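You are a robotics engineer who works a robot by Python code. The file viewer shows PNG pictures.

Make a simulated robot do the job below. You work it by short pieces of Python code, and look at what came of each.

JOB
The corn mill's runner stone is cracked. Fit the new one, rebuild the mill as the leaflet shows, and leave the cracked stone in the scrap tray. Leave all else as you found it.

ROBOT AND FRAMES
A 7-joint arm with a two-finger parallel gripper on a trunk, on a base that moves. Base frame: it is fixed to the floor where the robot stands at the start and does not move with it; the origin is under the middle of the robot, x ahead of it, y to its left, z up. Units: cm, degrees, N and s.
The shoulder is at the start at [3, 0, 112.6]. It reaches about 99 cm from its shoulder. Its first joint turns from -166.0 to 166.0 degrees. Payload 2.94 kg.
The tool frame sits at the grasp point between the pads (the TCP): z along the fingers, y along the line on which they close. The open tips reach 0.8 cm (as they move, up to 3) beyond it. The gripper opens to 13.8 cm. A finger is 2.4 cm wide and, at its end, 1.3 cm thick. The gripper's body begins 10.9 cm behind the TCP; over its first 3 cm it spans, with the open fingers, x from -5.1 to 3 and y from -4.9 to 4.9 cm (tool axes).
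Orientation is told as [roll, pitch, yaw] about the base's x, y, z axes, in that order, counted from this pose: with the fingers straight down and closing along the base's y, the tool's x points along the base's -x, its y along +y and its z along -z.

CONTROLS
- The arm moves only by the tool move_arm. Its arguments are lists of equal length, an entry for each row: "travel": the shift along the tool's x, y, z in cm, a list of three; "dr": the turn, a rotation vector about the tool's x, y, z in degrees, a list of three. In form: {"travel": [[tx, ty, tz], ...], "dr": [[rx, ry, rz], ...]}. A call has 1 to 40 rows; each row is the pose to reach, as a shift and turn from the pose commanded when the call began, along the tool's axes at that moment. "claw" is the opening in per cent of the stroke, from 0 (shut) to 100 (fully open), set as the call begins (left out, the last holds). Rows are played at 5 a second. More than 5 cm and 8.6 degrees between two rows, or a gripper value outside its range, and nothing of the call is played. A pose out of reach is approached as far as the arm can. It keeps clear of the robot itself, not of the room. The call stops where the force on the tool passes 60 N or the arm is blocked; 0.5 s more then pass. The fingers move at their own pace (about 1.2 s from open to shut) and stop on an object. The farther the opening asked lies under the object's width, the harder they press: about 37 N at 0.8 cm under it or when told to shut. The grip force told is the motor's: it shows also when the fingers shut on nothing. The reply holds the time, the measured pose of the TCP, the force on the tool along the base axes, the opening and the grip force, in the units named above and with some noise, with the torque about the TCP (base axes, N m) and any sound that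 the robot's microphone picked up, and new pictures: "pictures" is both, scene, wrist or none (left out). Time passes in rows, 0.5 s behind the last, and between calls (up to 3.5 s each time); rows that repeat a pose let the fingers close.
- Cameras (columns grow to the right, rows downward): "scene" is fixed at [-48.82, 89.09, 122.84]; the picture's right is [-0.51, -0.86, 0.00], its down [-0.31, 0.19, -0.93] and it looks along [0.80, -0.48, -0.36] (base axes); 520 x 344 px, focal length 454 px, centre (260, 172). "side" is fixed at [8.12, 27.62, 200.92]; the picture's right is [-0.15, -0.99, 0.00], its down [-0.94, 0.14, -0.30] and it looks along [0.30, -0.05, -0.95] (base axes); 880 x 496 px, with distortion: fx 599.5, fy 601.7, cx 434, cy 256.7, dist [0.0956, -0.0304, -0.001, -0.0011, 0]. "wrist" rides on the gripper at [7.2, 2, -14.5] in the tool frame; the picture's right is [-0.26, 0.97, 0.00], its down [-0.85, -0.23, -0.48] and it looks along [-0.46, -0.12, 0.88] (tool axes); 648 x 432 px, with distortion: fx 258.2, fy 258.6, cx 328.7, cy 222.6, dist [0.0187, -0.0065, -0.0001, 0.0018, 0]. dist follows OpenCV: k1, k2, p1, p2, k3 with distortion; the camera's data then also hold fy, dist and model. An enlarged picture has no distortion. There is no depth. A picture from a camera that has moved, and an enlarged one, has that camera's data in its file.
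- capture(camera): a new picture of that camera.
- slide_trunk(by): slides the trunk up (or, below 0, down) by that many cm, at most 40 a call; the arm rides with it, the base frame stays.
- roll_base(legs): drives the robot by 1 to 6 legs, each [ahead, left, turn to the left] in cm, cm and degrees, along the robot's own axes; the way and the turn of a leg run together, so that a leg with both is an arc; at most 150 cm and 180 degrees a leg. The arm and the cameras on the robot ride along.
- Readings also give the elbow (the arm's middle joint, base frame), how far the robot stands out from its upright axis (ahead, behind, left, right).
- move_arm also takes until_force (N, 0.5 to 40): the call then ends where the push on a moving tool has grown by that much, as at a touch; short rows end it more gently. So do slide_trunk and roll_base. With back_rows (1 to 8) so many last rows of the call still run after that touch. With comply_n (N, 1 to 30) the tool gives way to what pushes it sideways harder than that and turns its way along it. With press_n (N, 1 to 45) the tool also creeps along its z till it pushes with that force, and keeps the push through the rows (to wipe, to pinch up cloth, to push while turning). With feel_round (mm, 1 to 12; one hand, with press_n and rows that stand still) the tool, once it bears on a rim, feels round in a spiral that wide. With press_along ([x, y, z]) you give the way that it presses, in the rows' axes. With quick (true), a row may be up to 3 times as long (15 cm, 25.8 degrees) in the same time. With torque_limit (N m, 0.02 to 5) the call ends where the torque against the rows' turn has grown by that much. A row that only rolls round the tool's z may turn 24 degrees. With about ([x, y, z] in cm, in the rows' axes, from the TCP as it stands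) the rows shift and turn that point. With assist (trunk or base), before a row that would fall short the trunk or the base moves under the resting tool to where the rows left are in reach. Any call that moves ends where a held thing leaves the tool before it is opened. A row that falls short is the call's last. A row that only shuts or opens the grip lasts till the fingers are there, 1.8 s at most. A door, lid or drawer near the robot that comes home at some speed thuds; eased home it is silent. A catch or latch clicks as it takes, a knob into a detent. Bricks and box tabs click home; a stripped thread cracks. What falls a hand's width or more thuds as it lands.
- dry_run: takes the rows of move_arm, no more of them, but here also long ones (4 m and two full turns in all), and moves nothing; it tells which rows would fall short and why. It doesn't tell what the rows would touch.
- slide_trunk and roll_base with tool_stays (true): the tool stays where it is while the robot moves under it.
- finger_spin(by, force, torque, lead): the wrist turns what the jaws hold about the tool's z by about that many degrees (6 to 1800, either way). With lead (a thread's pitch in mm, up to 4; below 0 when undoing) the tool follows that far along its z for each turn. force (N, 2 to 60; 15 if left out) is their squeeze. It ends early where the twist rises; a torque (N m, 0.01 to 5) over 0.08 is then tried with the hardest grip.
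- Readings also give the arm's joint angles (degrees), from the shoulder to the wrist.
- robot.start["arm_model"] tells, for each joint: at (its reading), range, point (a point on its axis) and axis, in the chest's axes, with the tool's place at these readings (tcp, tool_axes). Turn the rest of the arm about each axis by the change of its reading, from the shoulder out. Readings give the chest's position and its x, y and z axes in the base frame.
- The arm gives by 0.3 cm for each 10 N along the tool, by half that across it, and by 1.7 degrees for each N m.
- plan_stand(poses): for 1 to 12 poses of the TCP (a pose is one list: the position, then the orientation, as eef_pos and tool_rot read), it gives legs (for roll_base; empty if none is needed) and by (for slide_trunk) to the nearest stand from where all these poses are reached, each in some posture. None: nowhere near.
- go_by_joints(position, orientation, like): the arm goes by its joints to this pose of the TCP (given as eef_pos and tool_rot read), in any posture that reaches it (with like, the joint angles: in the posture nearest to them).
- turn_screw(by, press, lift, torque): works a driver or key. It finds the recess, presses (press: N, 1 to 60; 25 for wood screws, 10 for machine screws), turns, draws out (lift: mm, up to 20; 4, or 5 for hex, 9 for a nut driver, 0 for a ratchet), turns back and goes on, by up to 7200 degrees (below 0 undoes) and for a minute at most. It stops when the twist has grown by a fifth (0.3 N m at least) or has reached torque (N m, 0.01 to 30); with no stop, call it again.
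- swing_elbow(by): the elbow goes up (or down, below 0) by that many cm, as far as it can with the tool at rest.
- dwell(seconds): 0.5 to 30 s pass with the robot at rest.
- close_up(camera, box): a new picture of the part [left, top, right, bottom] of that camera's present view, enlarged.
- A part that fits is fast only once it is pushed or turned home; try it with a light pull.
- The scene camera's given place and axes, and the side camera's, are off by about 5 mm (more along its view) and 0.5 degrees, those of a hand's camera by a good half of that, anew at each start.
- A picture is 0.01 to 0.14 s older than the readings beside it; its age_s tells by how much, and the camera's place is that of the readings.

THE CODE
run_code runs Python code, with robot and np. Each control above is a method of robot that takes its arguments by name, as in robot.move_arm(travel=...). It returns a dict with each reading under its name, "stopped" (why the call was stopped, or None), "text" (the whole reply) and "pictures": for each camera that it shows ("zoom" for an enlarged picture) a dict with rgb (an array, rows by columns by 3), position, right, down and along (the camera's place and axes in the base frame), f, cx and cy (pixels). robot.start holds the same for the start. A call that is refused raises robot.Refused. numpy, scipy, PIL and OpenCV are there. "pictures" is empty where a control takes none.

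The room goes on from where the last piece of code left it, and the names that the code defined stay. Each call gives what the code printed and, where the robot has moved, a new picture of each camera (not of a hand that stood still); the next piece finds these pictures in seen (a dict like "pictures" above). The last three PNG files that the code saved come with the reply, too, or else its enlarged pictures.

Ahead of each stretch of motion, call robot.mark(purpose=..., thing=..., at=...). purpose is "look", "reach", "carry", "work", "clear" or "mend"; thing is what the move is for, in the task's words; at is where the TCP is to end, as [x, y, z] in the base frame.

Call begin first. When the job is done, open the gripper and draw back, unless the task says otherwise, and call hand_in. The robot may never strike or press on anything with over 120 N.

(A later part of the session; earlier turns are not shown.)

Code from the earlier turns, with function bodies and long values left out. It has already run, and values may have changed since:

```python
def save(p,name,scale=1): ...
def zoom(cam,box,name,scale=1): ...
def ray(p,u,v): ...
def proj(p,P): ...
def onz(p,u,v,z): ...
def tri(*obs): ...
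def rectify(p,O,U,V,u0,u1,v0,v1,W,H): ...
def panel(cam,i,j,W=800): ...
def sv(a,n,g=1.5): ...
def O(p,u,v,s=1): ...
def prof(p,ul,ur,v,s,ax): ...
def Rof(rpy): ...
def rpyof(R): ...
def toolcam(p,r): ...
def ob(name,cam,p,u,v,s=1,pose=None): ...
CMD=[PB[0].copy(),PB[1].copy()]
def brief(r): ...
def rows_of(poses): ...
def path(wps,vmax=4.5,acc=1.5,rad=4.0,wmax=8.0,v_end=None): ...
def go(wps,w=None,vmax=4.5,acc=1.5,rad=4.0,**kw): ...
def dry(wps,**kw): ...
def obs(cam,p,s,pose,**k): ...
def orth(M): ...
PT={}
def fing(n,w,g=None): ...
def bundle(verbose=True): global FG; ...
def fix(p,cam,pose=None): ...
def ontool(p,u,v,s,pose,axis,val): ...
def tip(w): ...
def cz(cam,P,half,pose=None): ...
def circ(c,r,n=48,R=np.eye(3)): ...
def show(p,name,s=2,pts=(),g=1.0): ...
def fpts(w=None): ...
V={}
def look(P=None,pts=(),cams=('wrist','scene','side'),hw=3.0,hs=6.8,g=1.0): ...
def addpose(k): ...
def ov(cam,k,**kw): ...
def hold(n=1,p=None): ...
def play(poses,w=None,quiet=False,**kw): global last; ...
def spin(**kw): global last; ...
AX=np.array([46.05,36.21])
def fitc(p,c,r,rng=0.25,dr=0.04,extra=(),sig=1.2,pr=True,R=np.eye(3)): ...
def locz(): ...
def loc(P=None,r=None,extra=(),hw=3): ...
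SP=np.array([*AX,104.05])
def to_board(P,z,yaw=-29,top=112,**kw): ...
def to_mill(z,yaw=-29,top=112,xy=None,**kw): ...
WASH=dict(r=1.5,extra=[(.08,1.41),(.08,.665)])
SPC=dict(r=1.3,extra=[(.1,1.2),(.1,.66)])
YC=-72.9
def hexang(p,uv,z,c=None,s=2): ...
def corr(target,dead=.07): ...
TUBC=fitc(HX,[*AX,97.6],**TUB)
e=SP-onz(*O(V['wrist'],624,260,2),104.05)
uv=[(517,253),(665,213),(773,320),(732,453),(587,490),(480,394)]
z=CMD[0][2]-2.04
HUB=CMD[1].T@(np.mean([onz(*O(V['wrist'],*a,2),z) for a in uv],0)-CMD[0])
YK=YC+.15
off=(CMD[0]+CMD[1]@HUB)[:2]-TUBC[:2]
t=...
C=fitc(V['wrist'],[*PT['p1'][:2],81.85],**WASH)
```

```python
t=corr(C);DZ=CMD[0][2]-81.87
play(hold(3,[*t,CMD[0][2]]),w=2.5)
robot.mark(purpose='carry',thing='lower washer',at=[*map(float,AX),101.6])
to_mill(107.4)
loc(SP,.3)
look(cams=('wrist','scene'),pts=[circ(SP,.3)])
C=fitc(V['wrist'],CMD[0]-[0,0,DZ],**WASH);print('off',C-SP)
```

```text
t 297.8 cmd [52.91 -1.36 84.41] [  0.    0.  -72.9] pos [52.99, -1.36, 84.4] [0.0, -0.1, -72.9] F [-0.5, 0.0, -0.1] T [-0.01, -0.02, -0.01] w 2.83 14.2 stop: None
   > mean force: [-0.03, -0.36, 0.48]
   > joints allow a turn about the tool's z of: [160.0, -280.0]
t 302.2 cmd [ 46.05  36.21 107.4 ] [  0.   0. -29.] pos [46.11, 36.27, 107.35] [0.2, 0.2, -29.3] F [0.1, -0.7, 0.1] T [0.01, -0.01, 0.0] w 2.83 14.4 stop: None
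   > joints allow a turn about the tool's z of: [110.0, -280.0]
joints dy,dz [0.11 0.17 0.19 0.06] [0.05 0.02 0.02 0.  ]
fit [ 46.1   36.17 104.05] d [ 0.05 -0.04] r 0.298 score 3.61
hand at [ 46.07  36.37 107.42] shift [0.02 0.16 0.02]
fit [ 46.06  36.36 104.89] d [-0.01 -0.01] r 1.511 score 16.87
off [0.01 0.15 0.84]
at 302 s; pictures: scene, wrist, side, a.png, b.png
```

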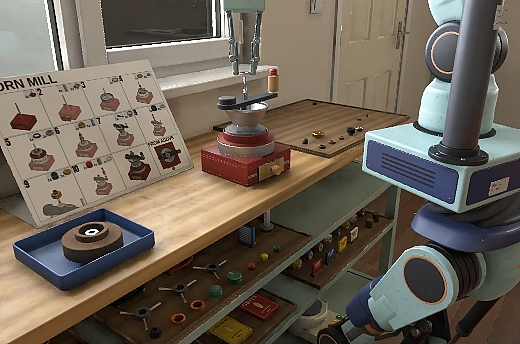

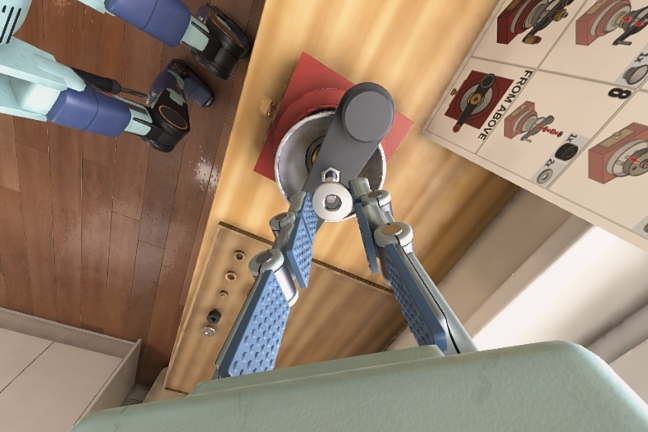

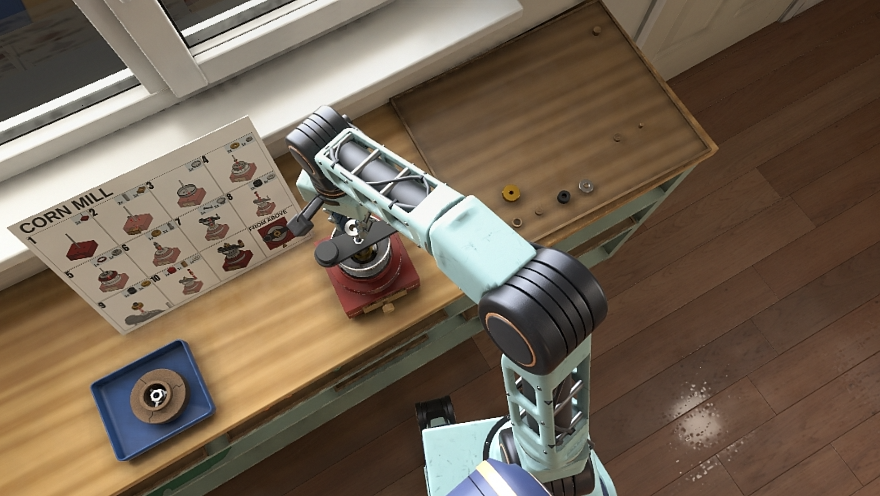

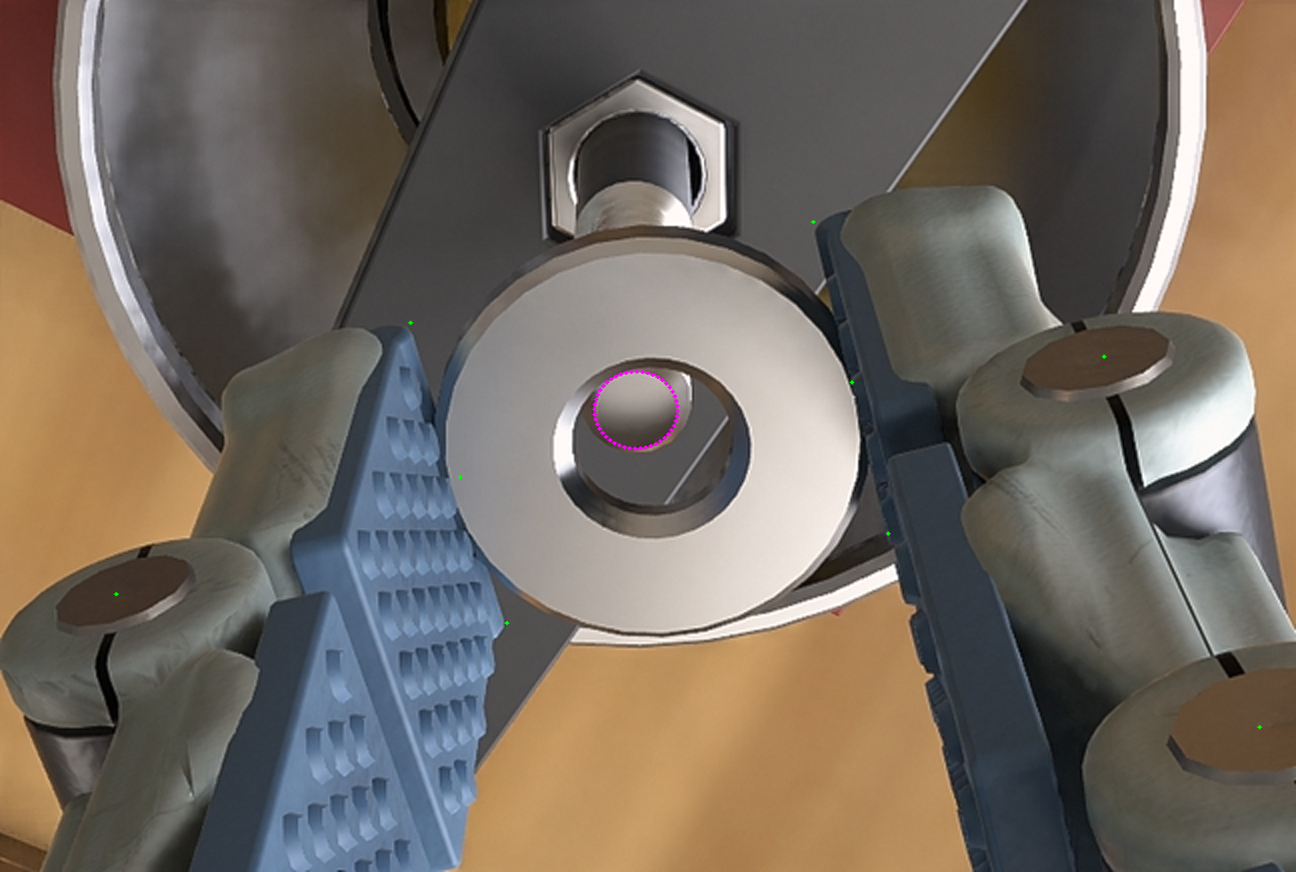

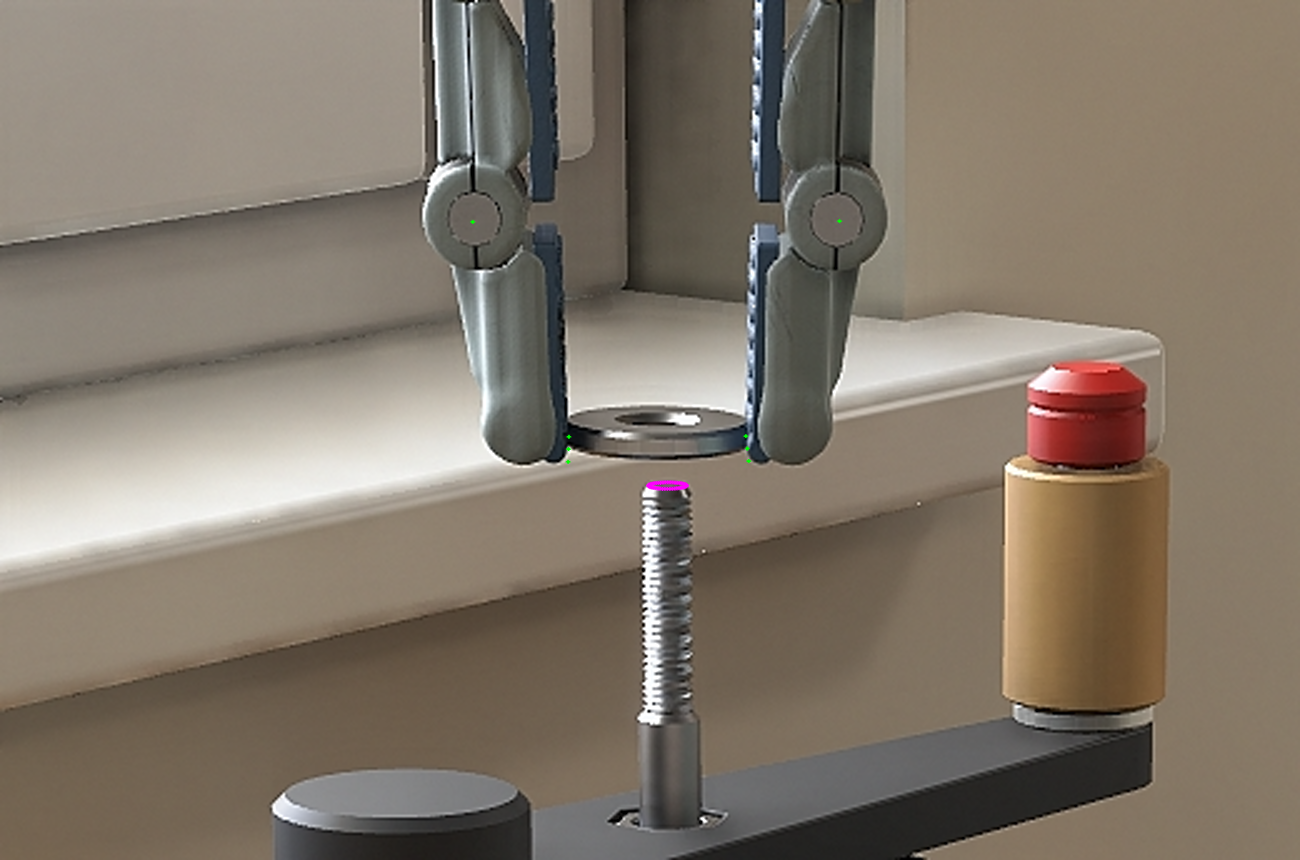

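```python
def thread(C,zmid,zend,shape,dz,f=4):
    t=corr(CMD[0][:2]+(SP-C)[:2])
    r=go([[*t,CMD[0][2]-.25,-29,.3],[*t,zmid,-29]],vmax=.48,acc=.25,until_force=f,rad=.01)
    if r['stopped']: return r
    loc(SP,.3);P=CMD[0]-[0,0,dz]
    C=fitc(cz('wrist',P,3),P,**shape);print('off',C-SP)
    t=corr(CMD[0][:2]+(SP-C)[:2])
    return go([[*t,CMD[0][2]-.3,-29],[*t,zend+.6,-29],[*t,zend,-29,.15]],vmax=.32,acc=.25,until_force=f,rad=.01)
thread(C,103.8,101.45,WASH,DZ)
print(locz())
look(cams=('wrist','scene'),pts=[circ([*AX,98.97],1.5)])
```

```text
t 304.5 cmd [ 46.06  36.29 103.8 ] [  0.   0. -29.] pos [46.17, 36.13, 103.84] [0.2, 0.2, -29.3] F [0.2, -0.2, 0.9] T [0.0, -0.02, 0.02] w 2.83 14.6 stop: None
   > joints allow a turn about the tool's z of: [110.0, -280.0]
joints dy,dz [-0.1  -0.   -0.02 -0.13] [-0.04 -0.01 -0.08 -0.09]
fit [ 45.94  36.27 104.05] d [-0.11  0.06] r 0.300 score 7.07
hand at [ 46.15  36.18 103.75] shift [ 0.08 -0.12 -0.05]
fit [ 46.14  36.16 101.21] d [-0.01 -0.01] r 1.512 score 12.54
off [ 0.09 -0.05 -2.84]
t 307.5 cmd [ 46.11  36.19 101.55] [  0.   0. -29.] pos [46.05, 36.21, 101.55] [0.1, 0.0, -29.3] F [-0.9, -0.2, 0.3] T [-0.04, -0.04, 0.0] w 2.83 14.0 stop: stopped in row 11: the force on the tool changed by as much as was asked; the commanded pose now lies on the row's line, as far along as the tool got
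   > joints allow a turn about the tool's z of: [110.0, -280.0]
   > stopped in row 11: the force on the tool changed by as much as was asked; the commanded pose now lies on the row's line, as far along as the tool got
joints dy,dz [-0.05  0.05  0.04 -0.08] [ 0.02  0.06 -0.01 -0.02]
[-0.   -0.01  0.01]
at 307 s; pictures: scene, wrist, side, a.png, b.png
```

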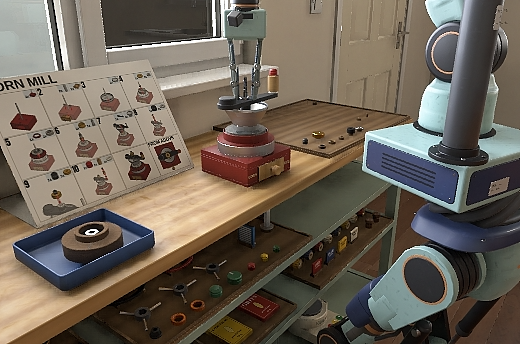

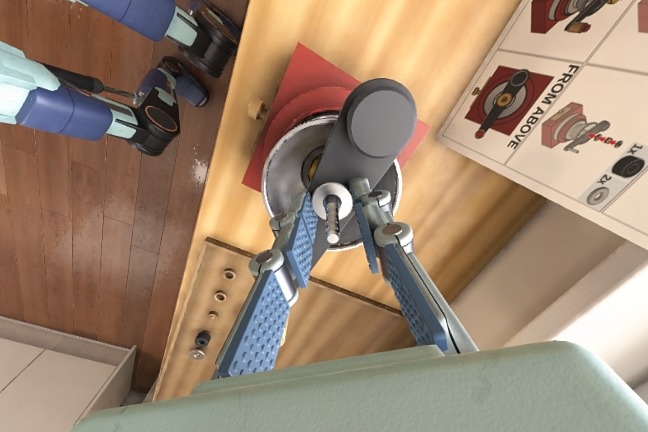

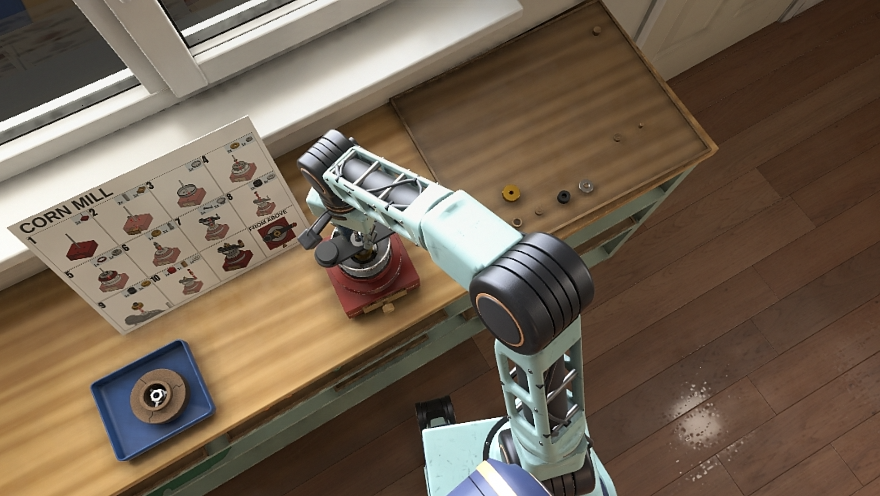

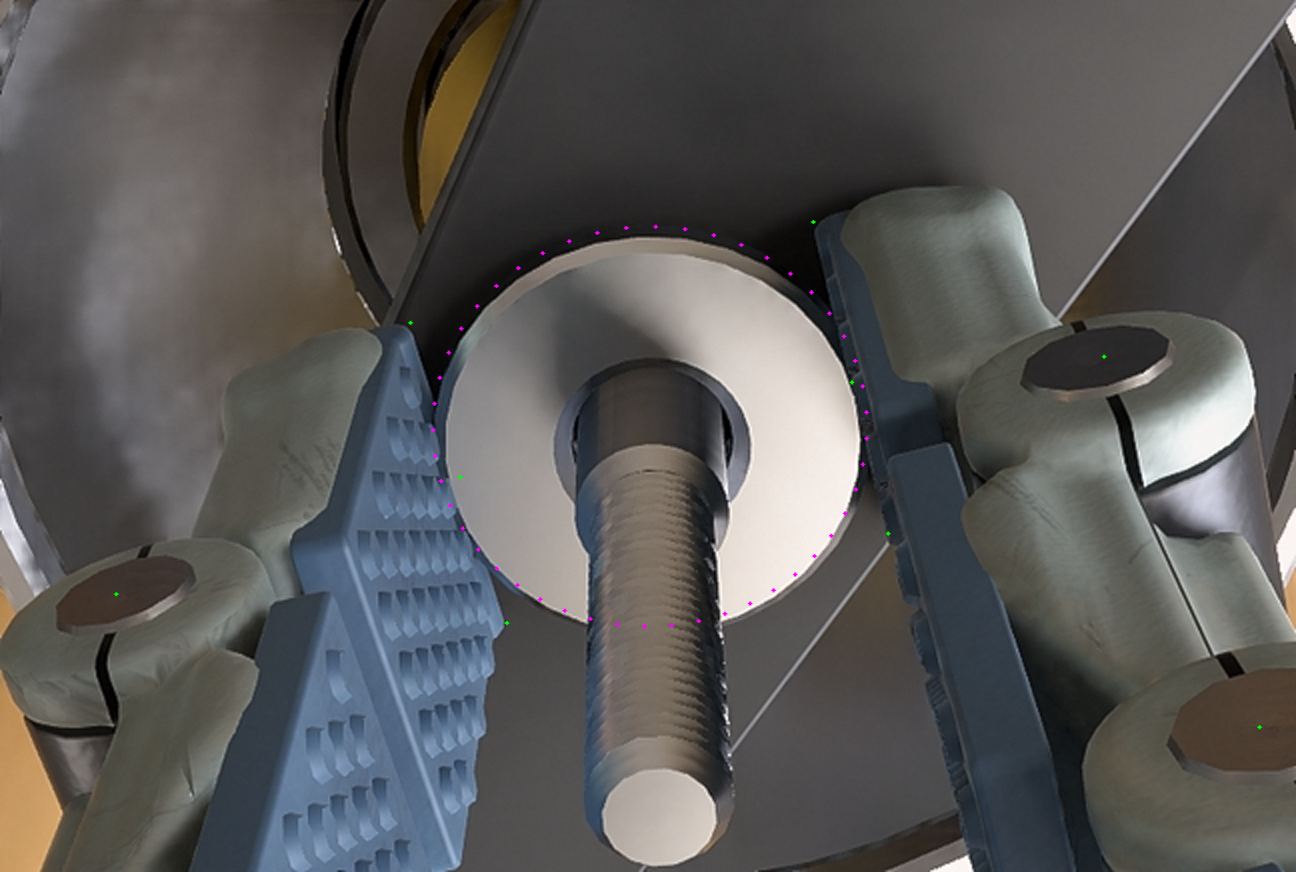

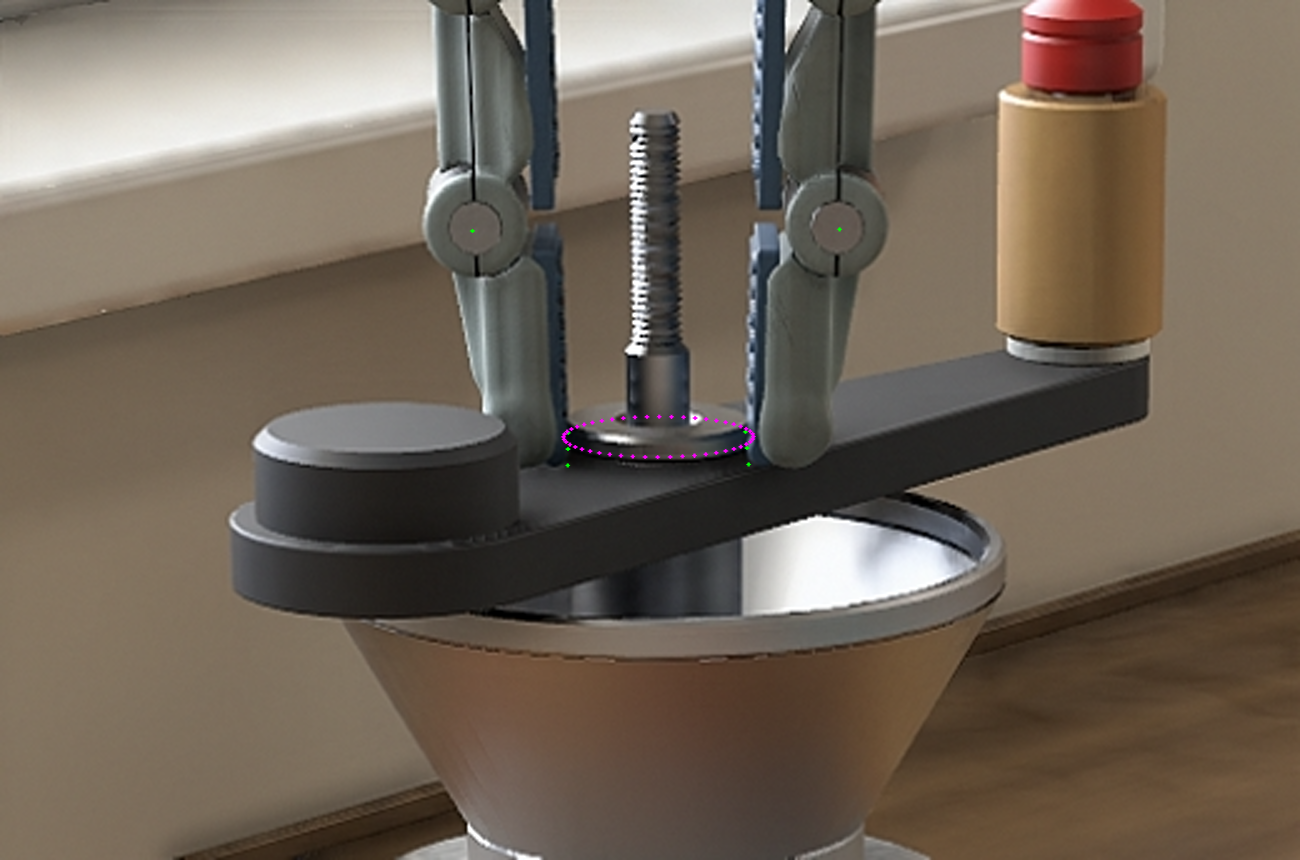

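```python
robot.mark(purpose='clear',thing='lower washer',at=[*map(float,CMD[0])])
play(hold(1,CMD[0]+[0,0,.08]),w=4.0)
P=PT['p2']
robot.mark(purpose='reach',thing='black spacer',at=[*map(float,P[:2]),84.9])
to_board(P,84.9)
loc()
look(cams=('wrist',),pts=[circ([*P[:2],83.0],1.3)],g=1.4)
C=fitc(V['wrist'],[*P[:2],83.0],**SPC);e=CMD[1].T@(C-CMD[0]);print(e)
q=zoom('scene',[205,62,292,119],'c.png',2.5)
if np.linalg.norm(e[:2])<.22:
    t=corr(C);DZ=CMD[0][2]-83.0
    play(hold(3,[*t,CMD[0][2]]),w=2.1)
    robot.mark(purpose='carry',thing='black spacer',at=[*map(float,AX),102.35])
    to_mill(107.8)
    loc()
    look(pts=[circ(SP,.3),circ([*AX,98.97],1.5)],cams=('wrist','scene'),g=1.3)
    C=fitc(V['wrist'],CMD[0]-[0,0,DZ],**SPC);print('off',C-SP)
    fitc(cz('wrist',[*AX,91],7),[*AX,90.93],5.55,extra=[(0,5.35),(-2.16,7.1)],dr=.08)
    fitc(V['wrist'],[*AX,98.97],**WASH)
```

```text
t 308.0 cmd [ 46.11  36.19 101.63] [  0.   0. -29.] pos [46.04, 36.22, 101.58] [0.2, 0.0, -28.7] F [0.3, -0.2, 0.7] T [0.01, 0.0, 0.0] w 4.0 0.1 stop: None
   > joints allow a turn about the tool's z of: [110.0, -280.0]
t 312.8 cmd [54.86 -6.79 84.9 ] [  0.   0. -29.] pos [54.82, -6.88, 84.84] [0.1, 0.1, -28.8] F [-0.1, 0.2, -0.3] T [-0.01, -0.01, 0.01] w 4.0 0.0 stop: None
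   > joints allow a turn about the tool's z of: [210.0, -220.0]
joints dy,dz [-0.18 -0.13 -0.08 -0.22] [-0.06 -0.1  -0.1  -0.12]
hand at [54.79 -6.92 84.8 ] shift [-0.07 -0.13 -0.1 ]
fit [54.86 -6.81 83.  ] d [-0.   -0.02] r 1.304 score 6.59
[-0.01  0.13  1.8 ]
t 314.0 cmd [54.82 -6.87 84.8 ] [  0.   0. -29.] pos [54.82, -6.67, 84.95] [0.1, 0.1, -28.8] F [-0.3, -1.1, 0.8] T [0.0, -0.02, -0.03] w 2.56 17.3 stop: None
   > mean force: [0.39, 0.11, -0.14]
   > joints allow a turn about the tool's z of: [210.0, -220.0]
t 318.5 cmd [ 46.05  36.21 107.8 ] [  0.   0. -29.] pos [45.91, 36.39, 108.06] [0.1, 0.0, -28.8] F [-0.4, -0.1, -0.4] T [-0.01, 0.0, 0.04] w 2.56 17.3 stop: None
   > joints allow a turn about the tool's z of: [110.0, -280.0]
joints dy,dz [0.07 0.28 0.2  0.14] [0.14 0.18 0.11 0.11]
hand at [ 46.13  36.36 107.93] shift [0.08 0.15 0.13]
fit [ 46.17  36.37 106.13] d [0.04 0.01] r 1.316 score 7.63
off [0.12 0.16 2.08]
fit [46.12 36.01 90.93] d [ 0.07 -0.2 ] r 5.578 score 2.36
fit [46.16 36.15 98.97] d [ 0.11 -0.06] r 1.507 score 11.51
at 318 s; pictures: scene, wrist, side, c.png, a.png, b.png
```

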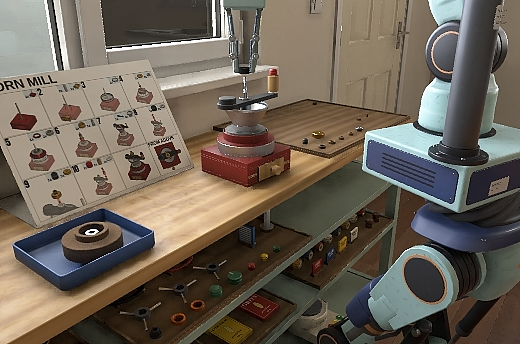

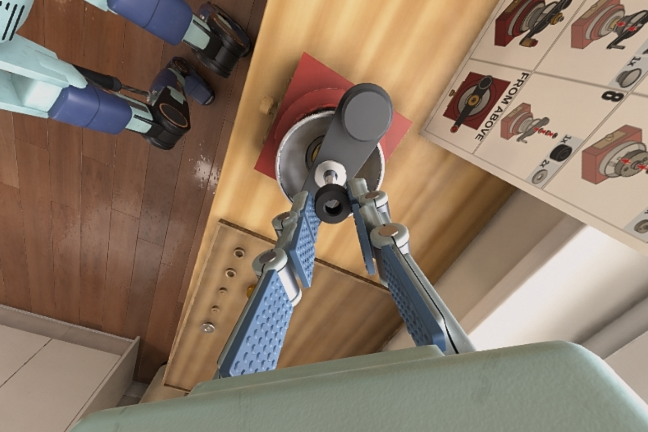

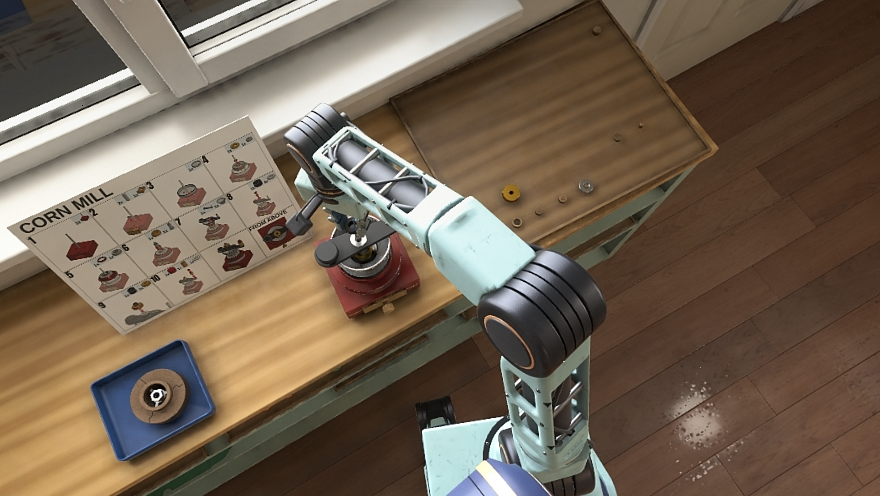

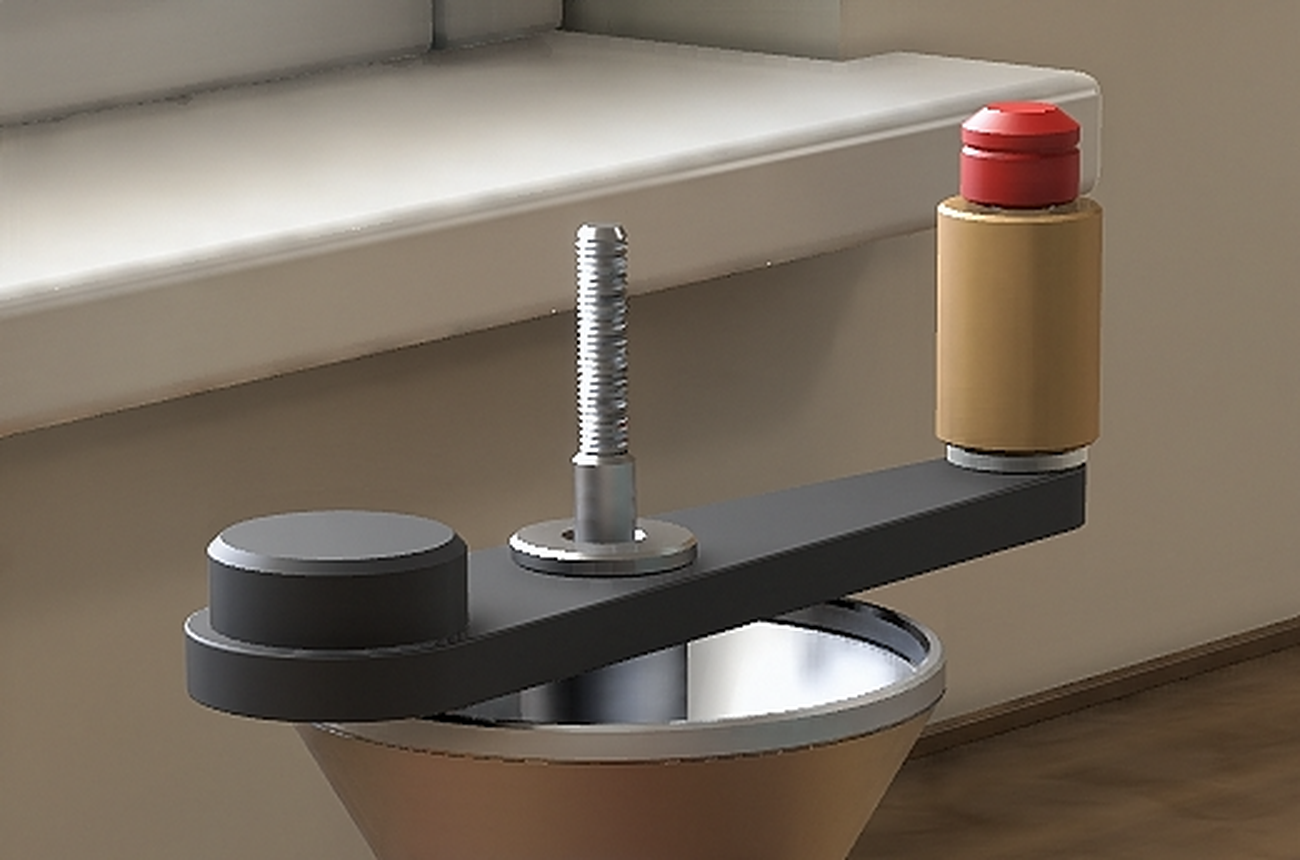

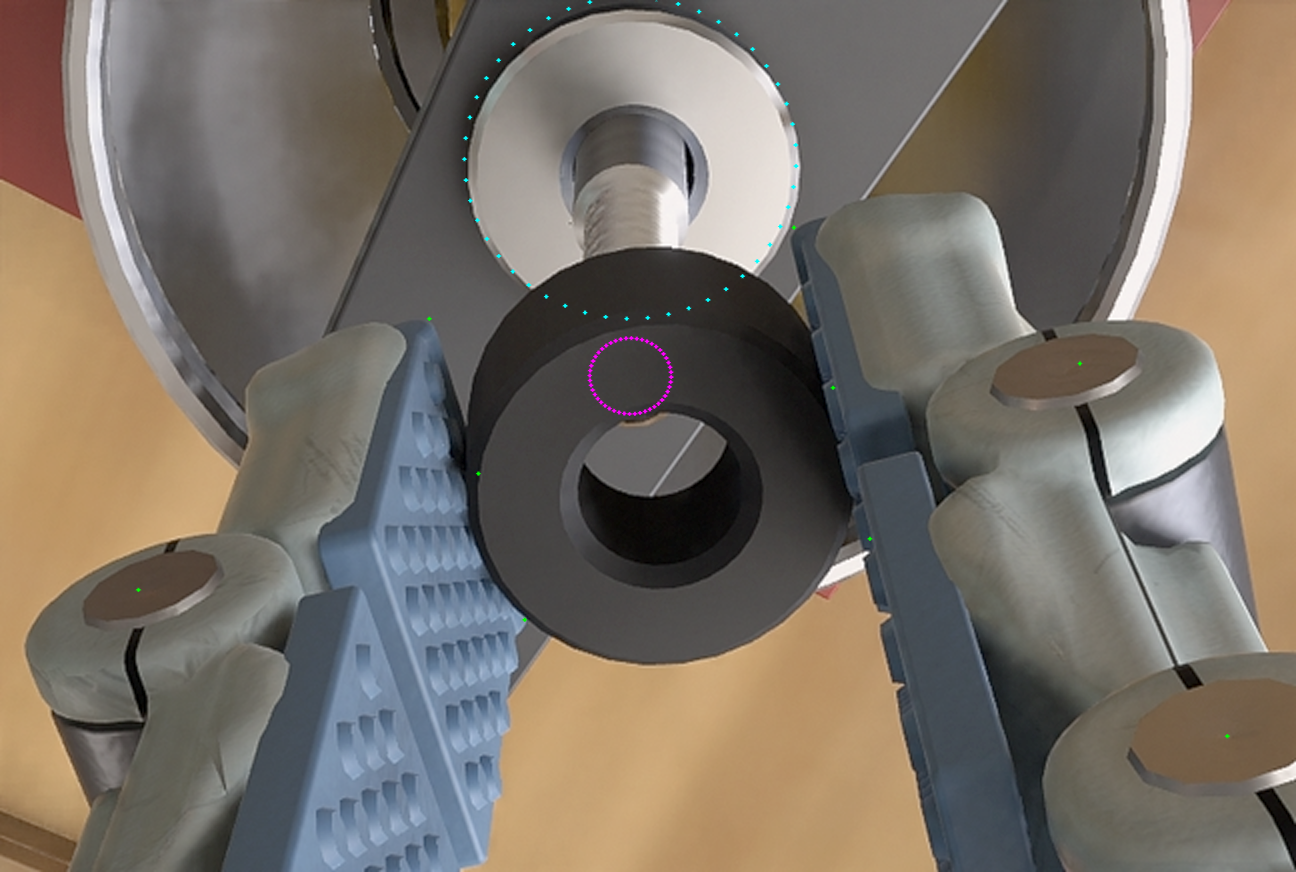

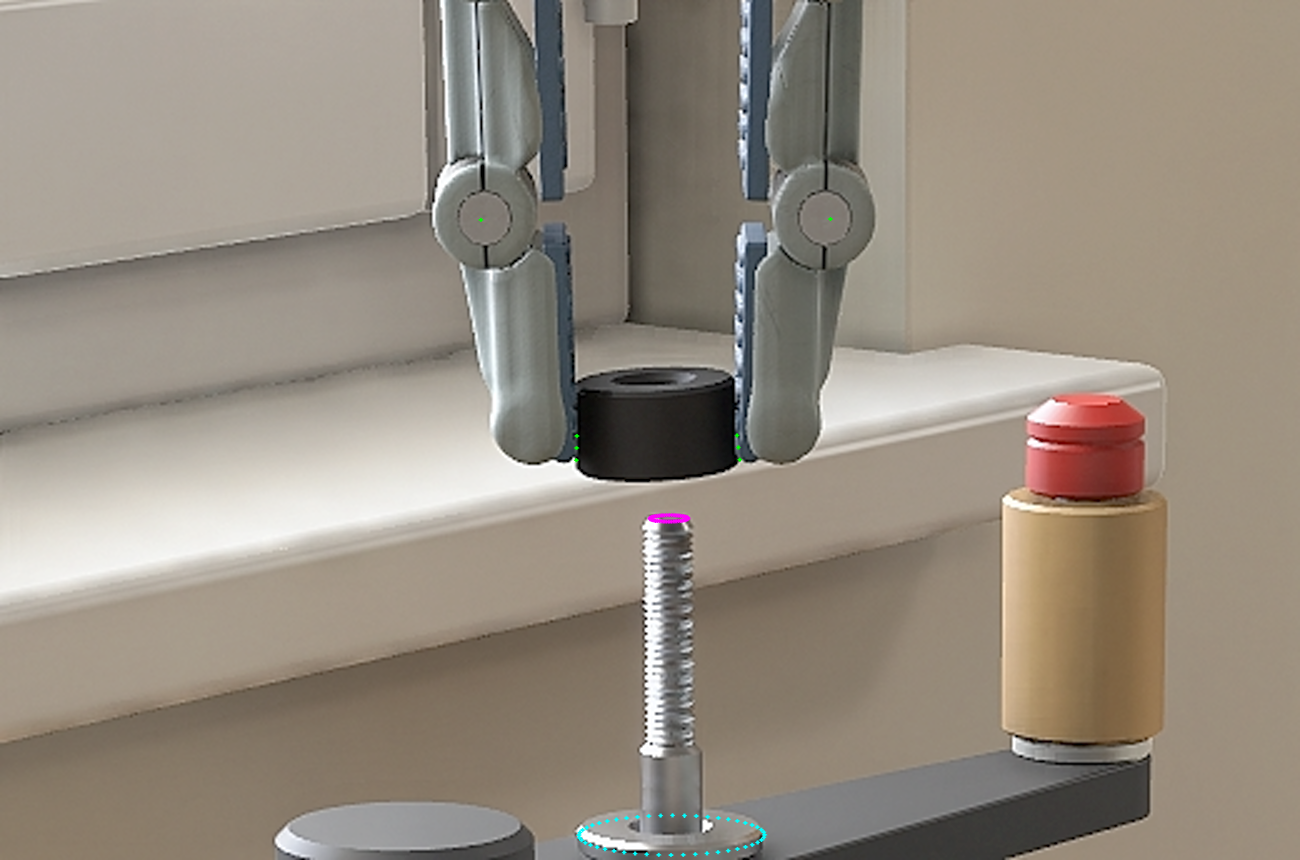

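```python
import inspect
e=np.array([-.09,.06,0]); CMD[0]=CMD[0]+e; C=C+e
robot.mark(purpose='carry',thing='black spacer',at=[46.05,36.21,102.3])
r=thread(C,104.3,102.1,SPC,DZ)
print(r['text']); print(CMD)
look()
```

```text
t 320.7 cmd [ 46.02  36.27 104.3 ] [  0.   0. -29.] pos [45.92, 36.15, 104.41] [0.1, 0.0, -28.8] F [-0.2, 0.1, -0.3] T [0.0, -0.01, -0.01] w 2.56 18.1 stop: None
   > joints allow a turn about the tool's z of: [110.0, -280.0]
joints dy,dz [-0.18 -0.04 -0.09 -0.15] [0.12 0.11 0.09 0.09]
fit [ 46.03  36.21 104.05] d [-0.02  0.  ] r 0.301 score 7.43
hand at [ 45.99  36.17 104.4 ] shift [-0.03 -0.1   0.1 ]
fit [ 46.03  36.18 102.6 ] d [0.04 0.01] r 1.316 score 5.41
off [-0.02 -0.03 -1.45]
t 322.5 cmd [ 46.    36.18 103.17] [  0.   0. -29.] pos [46.05, 36.16, 103.17] [0.0, 0.1, -28.8] F [0.5, 0.0, -0.1] T [0.02, 0.03, 0.01] w 2.56 17.6 stop: stopped in row 6: the force on the tool changed by as much as was asked; the commanded pose now lies on the row's line, as far along as the tool got
   > joints allow a turn about the tool's z of: [110.0, -280.0]
   > stopped in row 6: the force on the tool changed by as much as was asked; the commanded pose now lies on the row's line, as far along as the tool got
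t: 322.5
eef_pos: [46.05, 36.16, 103.17]
tool_rot: [0.0, 0.1, -28.8]
wrist_force: [0.5, 0.0, -0.1]
wrist_torque: [0.02, 0.03, 0.01]
gripper_width: 2.56
gripper_force: 17.6
joint angles: [-7.0, 21.3, 27.5, 101.3, -11.0, 60.0, 67.2]
elbow: [20.44, 16.74, 145.14]
joints allow a turn about the tool's z of: [110.0, -280.0]
trunk travel left (down, up): [-34.7, 10.7]
robot x, y, heading: [1.81, 12.83, 0.2]
stands out: [49.3, 28.3, 30.5, 28.3]
chest position: [2.06, 13.25, 112.71]
chest axes: [[1.0, 0.0, 0.0], [0.0, 1.0, 0.0], [0.0, 0.0, 1.0]]
stopped in row 6: the force on the tool changed by as much as was asked; the commanded pose now lies on the row's line, as far along as the tool got
[array([ 46.  ,  36.18, 103.17]), array([[-0.87,  0.48,  0.  ],
       [ 0.48,  0.87,  0.  ],
       [ 0.  ,  0.  , -1.  ]])]
at 322 s; pictures: scene, wrist, side, a.png, b.png, c.png
```

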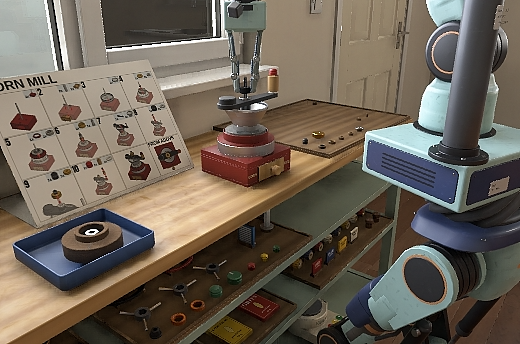

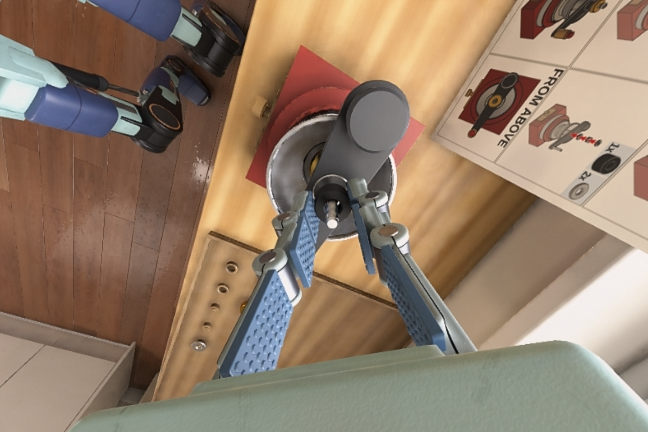

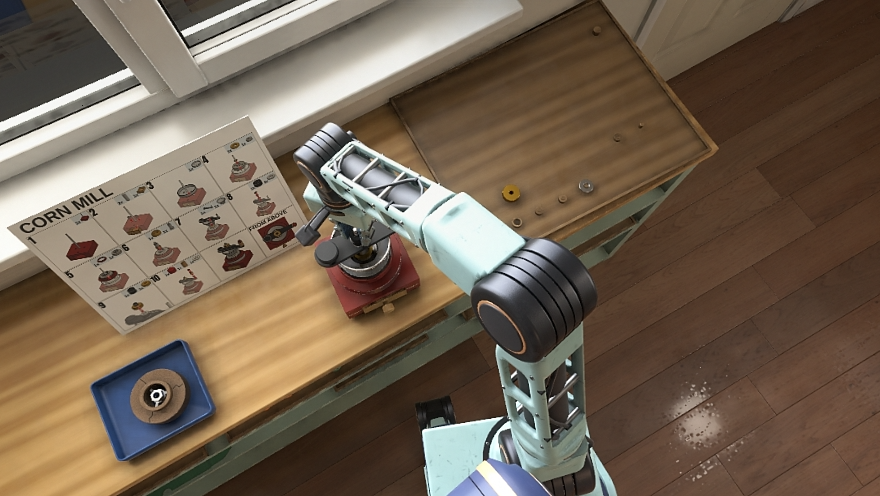

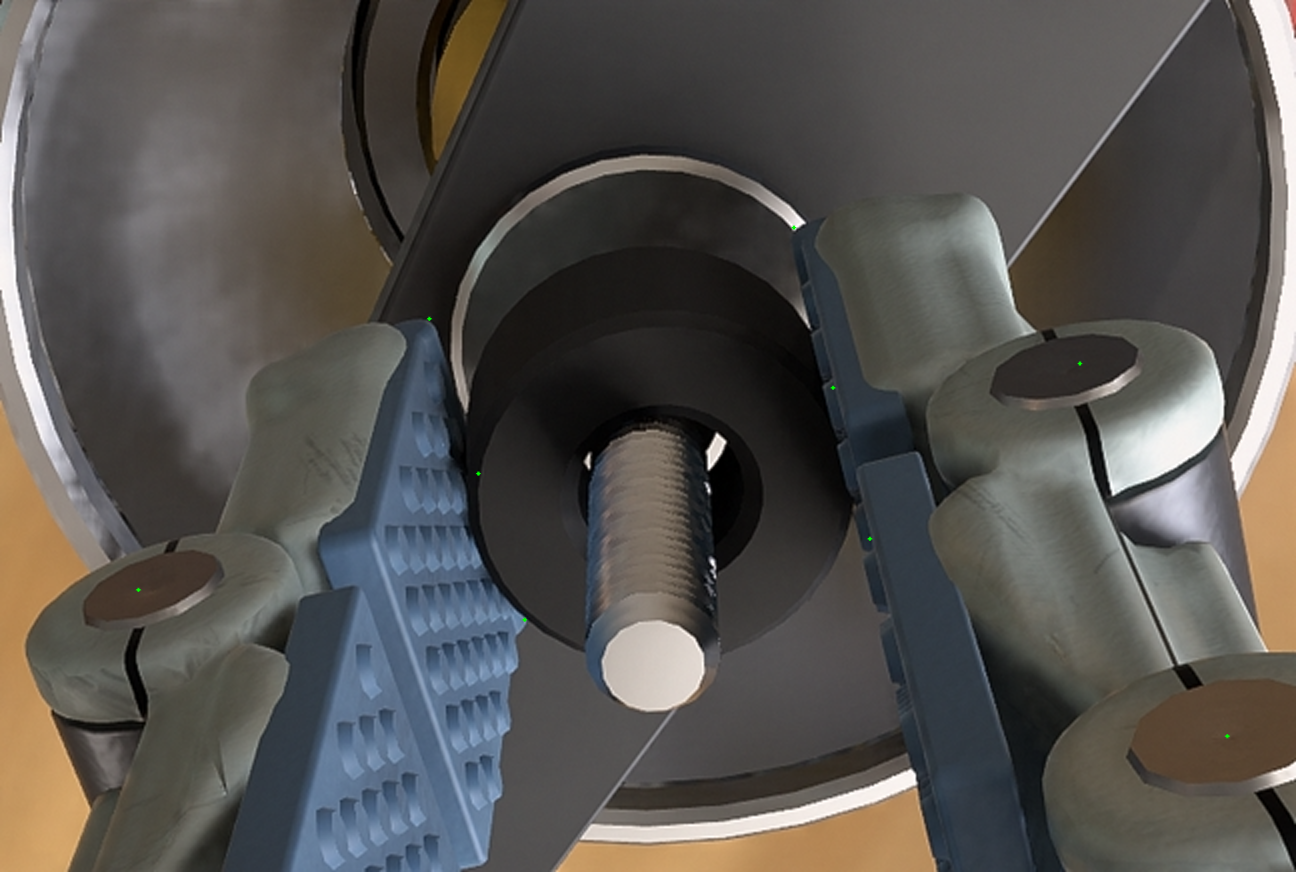

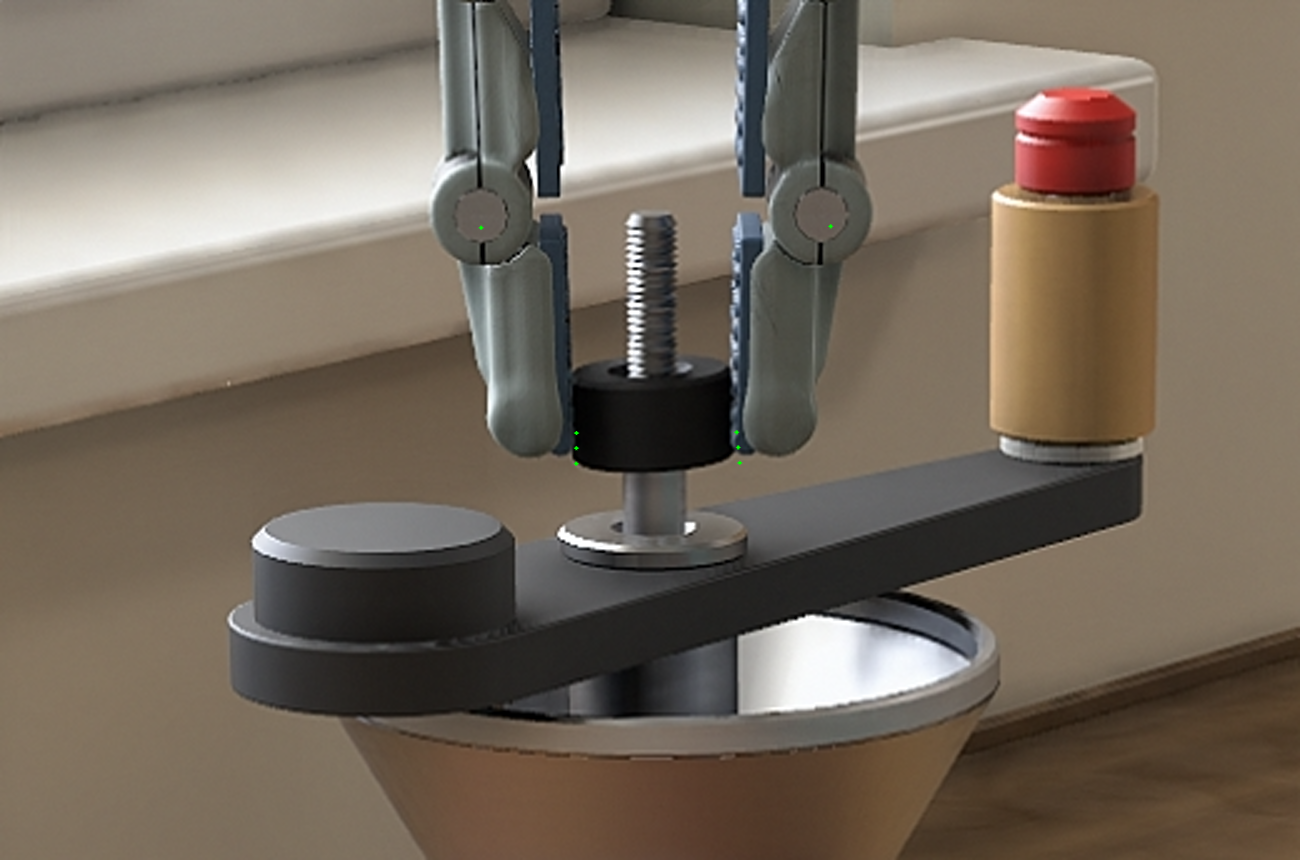

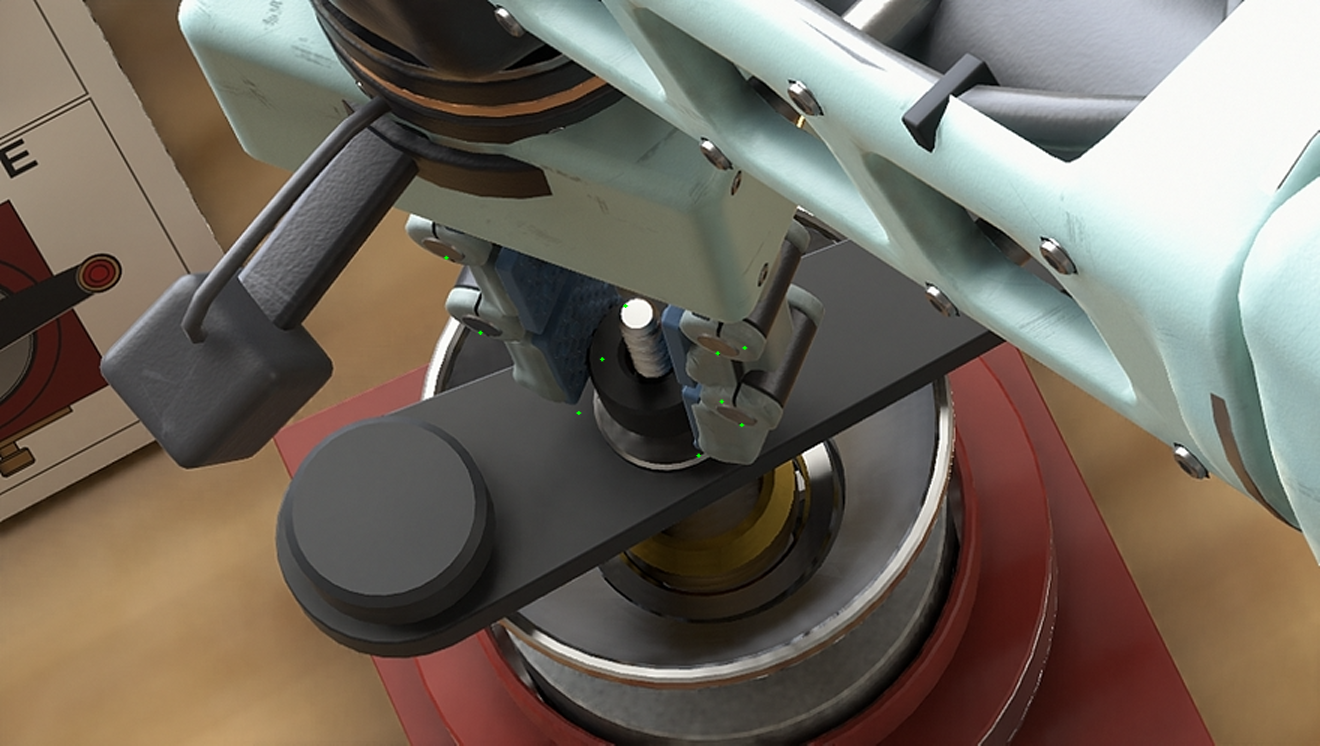

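```python
loc(SP,.3);P=CMD[0]-[0,0,DZ]
p=cz('wrist',P,3)
C=fitc(p,P,**SPC);print('off',C-SP)
Wc=fitc(p,[*AX,98.96],1.5,extra=[(.08,1.41)])
show(p,'a.png',2,[circ(C,1.3,60),circ(C+[0,0,.1],.66,40),circ(Wc,1.5,60),circ(C-[0,0,1.28],1.3,60)],2.0)
```

```text
joints dy,dz [-0.01  0.14  0.08  0.04] [0.17 0.16 0.13 0.13]
fit [ 45.98  36.23 104.05] d [-0.07  0.02] r 0.299 score 7.10
hand at [ 46.09  36.21 103.31] shift [0.1  0.04 0.14]
fit [ 46.14  36.22 101.51] d [0.05 0.01] r 1.313 score 4.86
off [ 0.09  0.01 -2.54]
fit [46.09 36.2  98.96] d [ 0.04 -0.01] r 1.500 score 5.99
at 322 s; pictures: a.png
```

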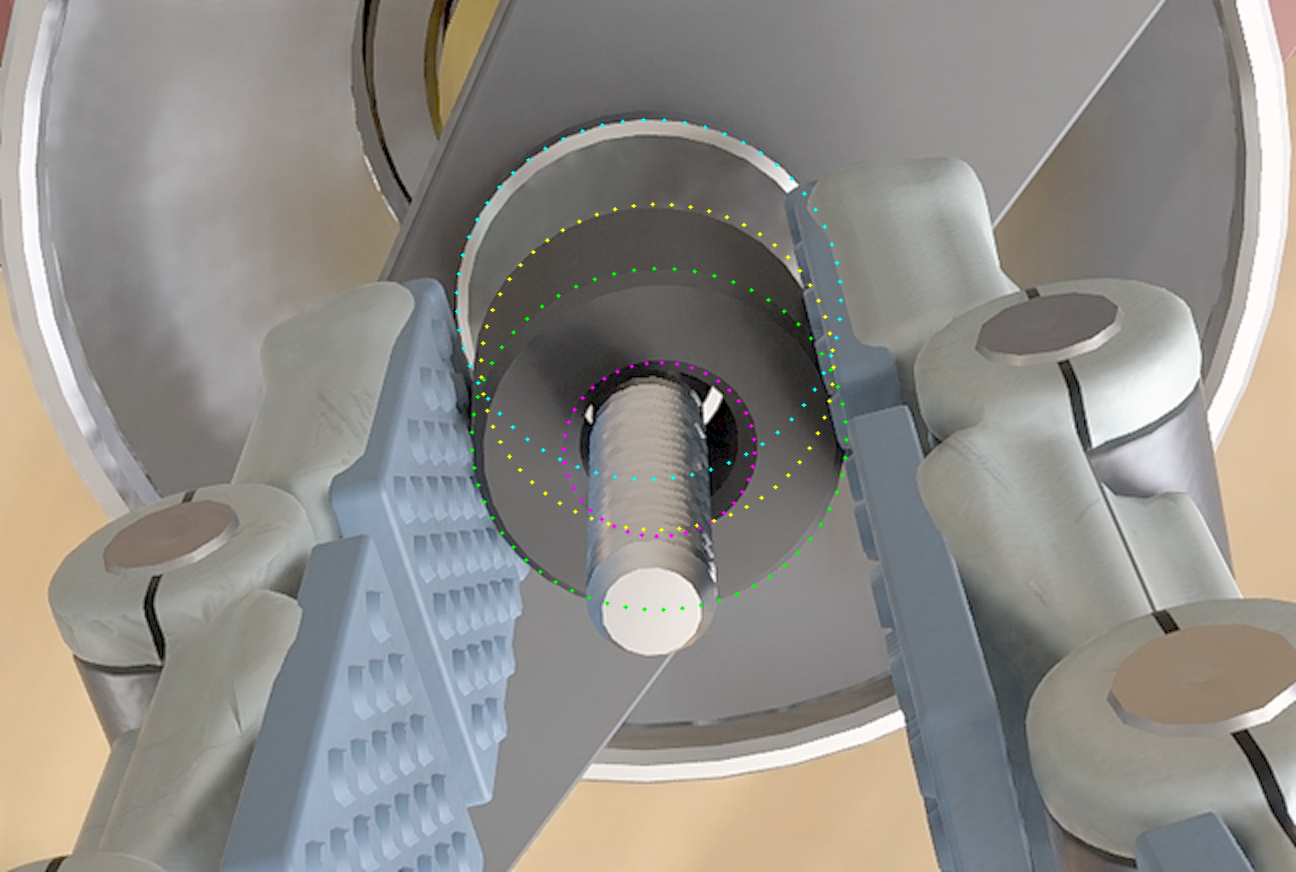

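```python
t=CMD[0][:2]+np.array([-.04,-.03])
r=go([[*t,CMD[0][2]-.2,-29,.15],[*t,102.1,-29,.15]],vmax=.2,acc=.2,until_force=6,rad=.01)
look(cams=('wrist','scene'))
```

```text
t 324.5 cmd [ 46.05  36.18 102.1 ] [  0.   0. -29.] pos [45.87, 36.11, 102.35] [0.1, 0.0, -28.8] F [-0.7, 0.6, 1.9] T [0.03, -0.01, -0.02] w 2.56 17.0 stop: None
   > joints allow a turn about the tool's z of: [110.0, -280.0]
at 325 s; pictures: scene, wrist, side, a.png, b.png
```

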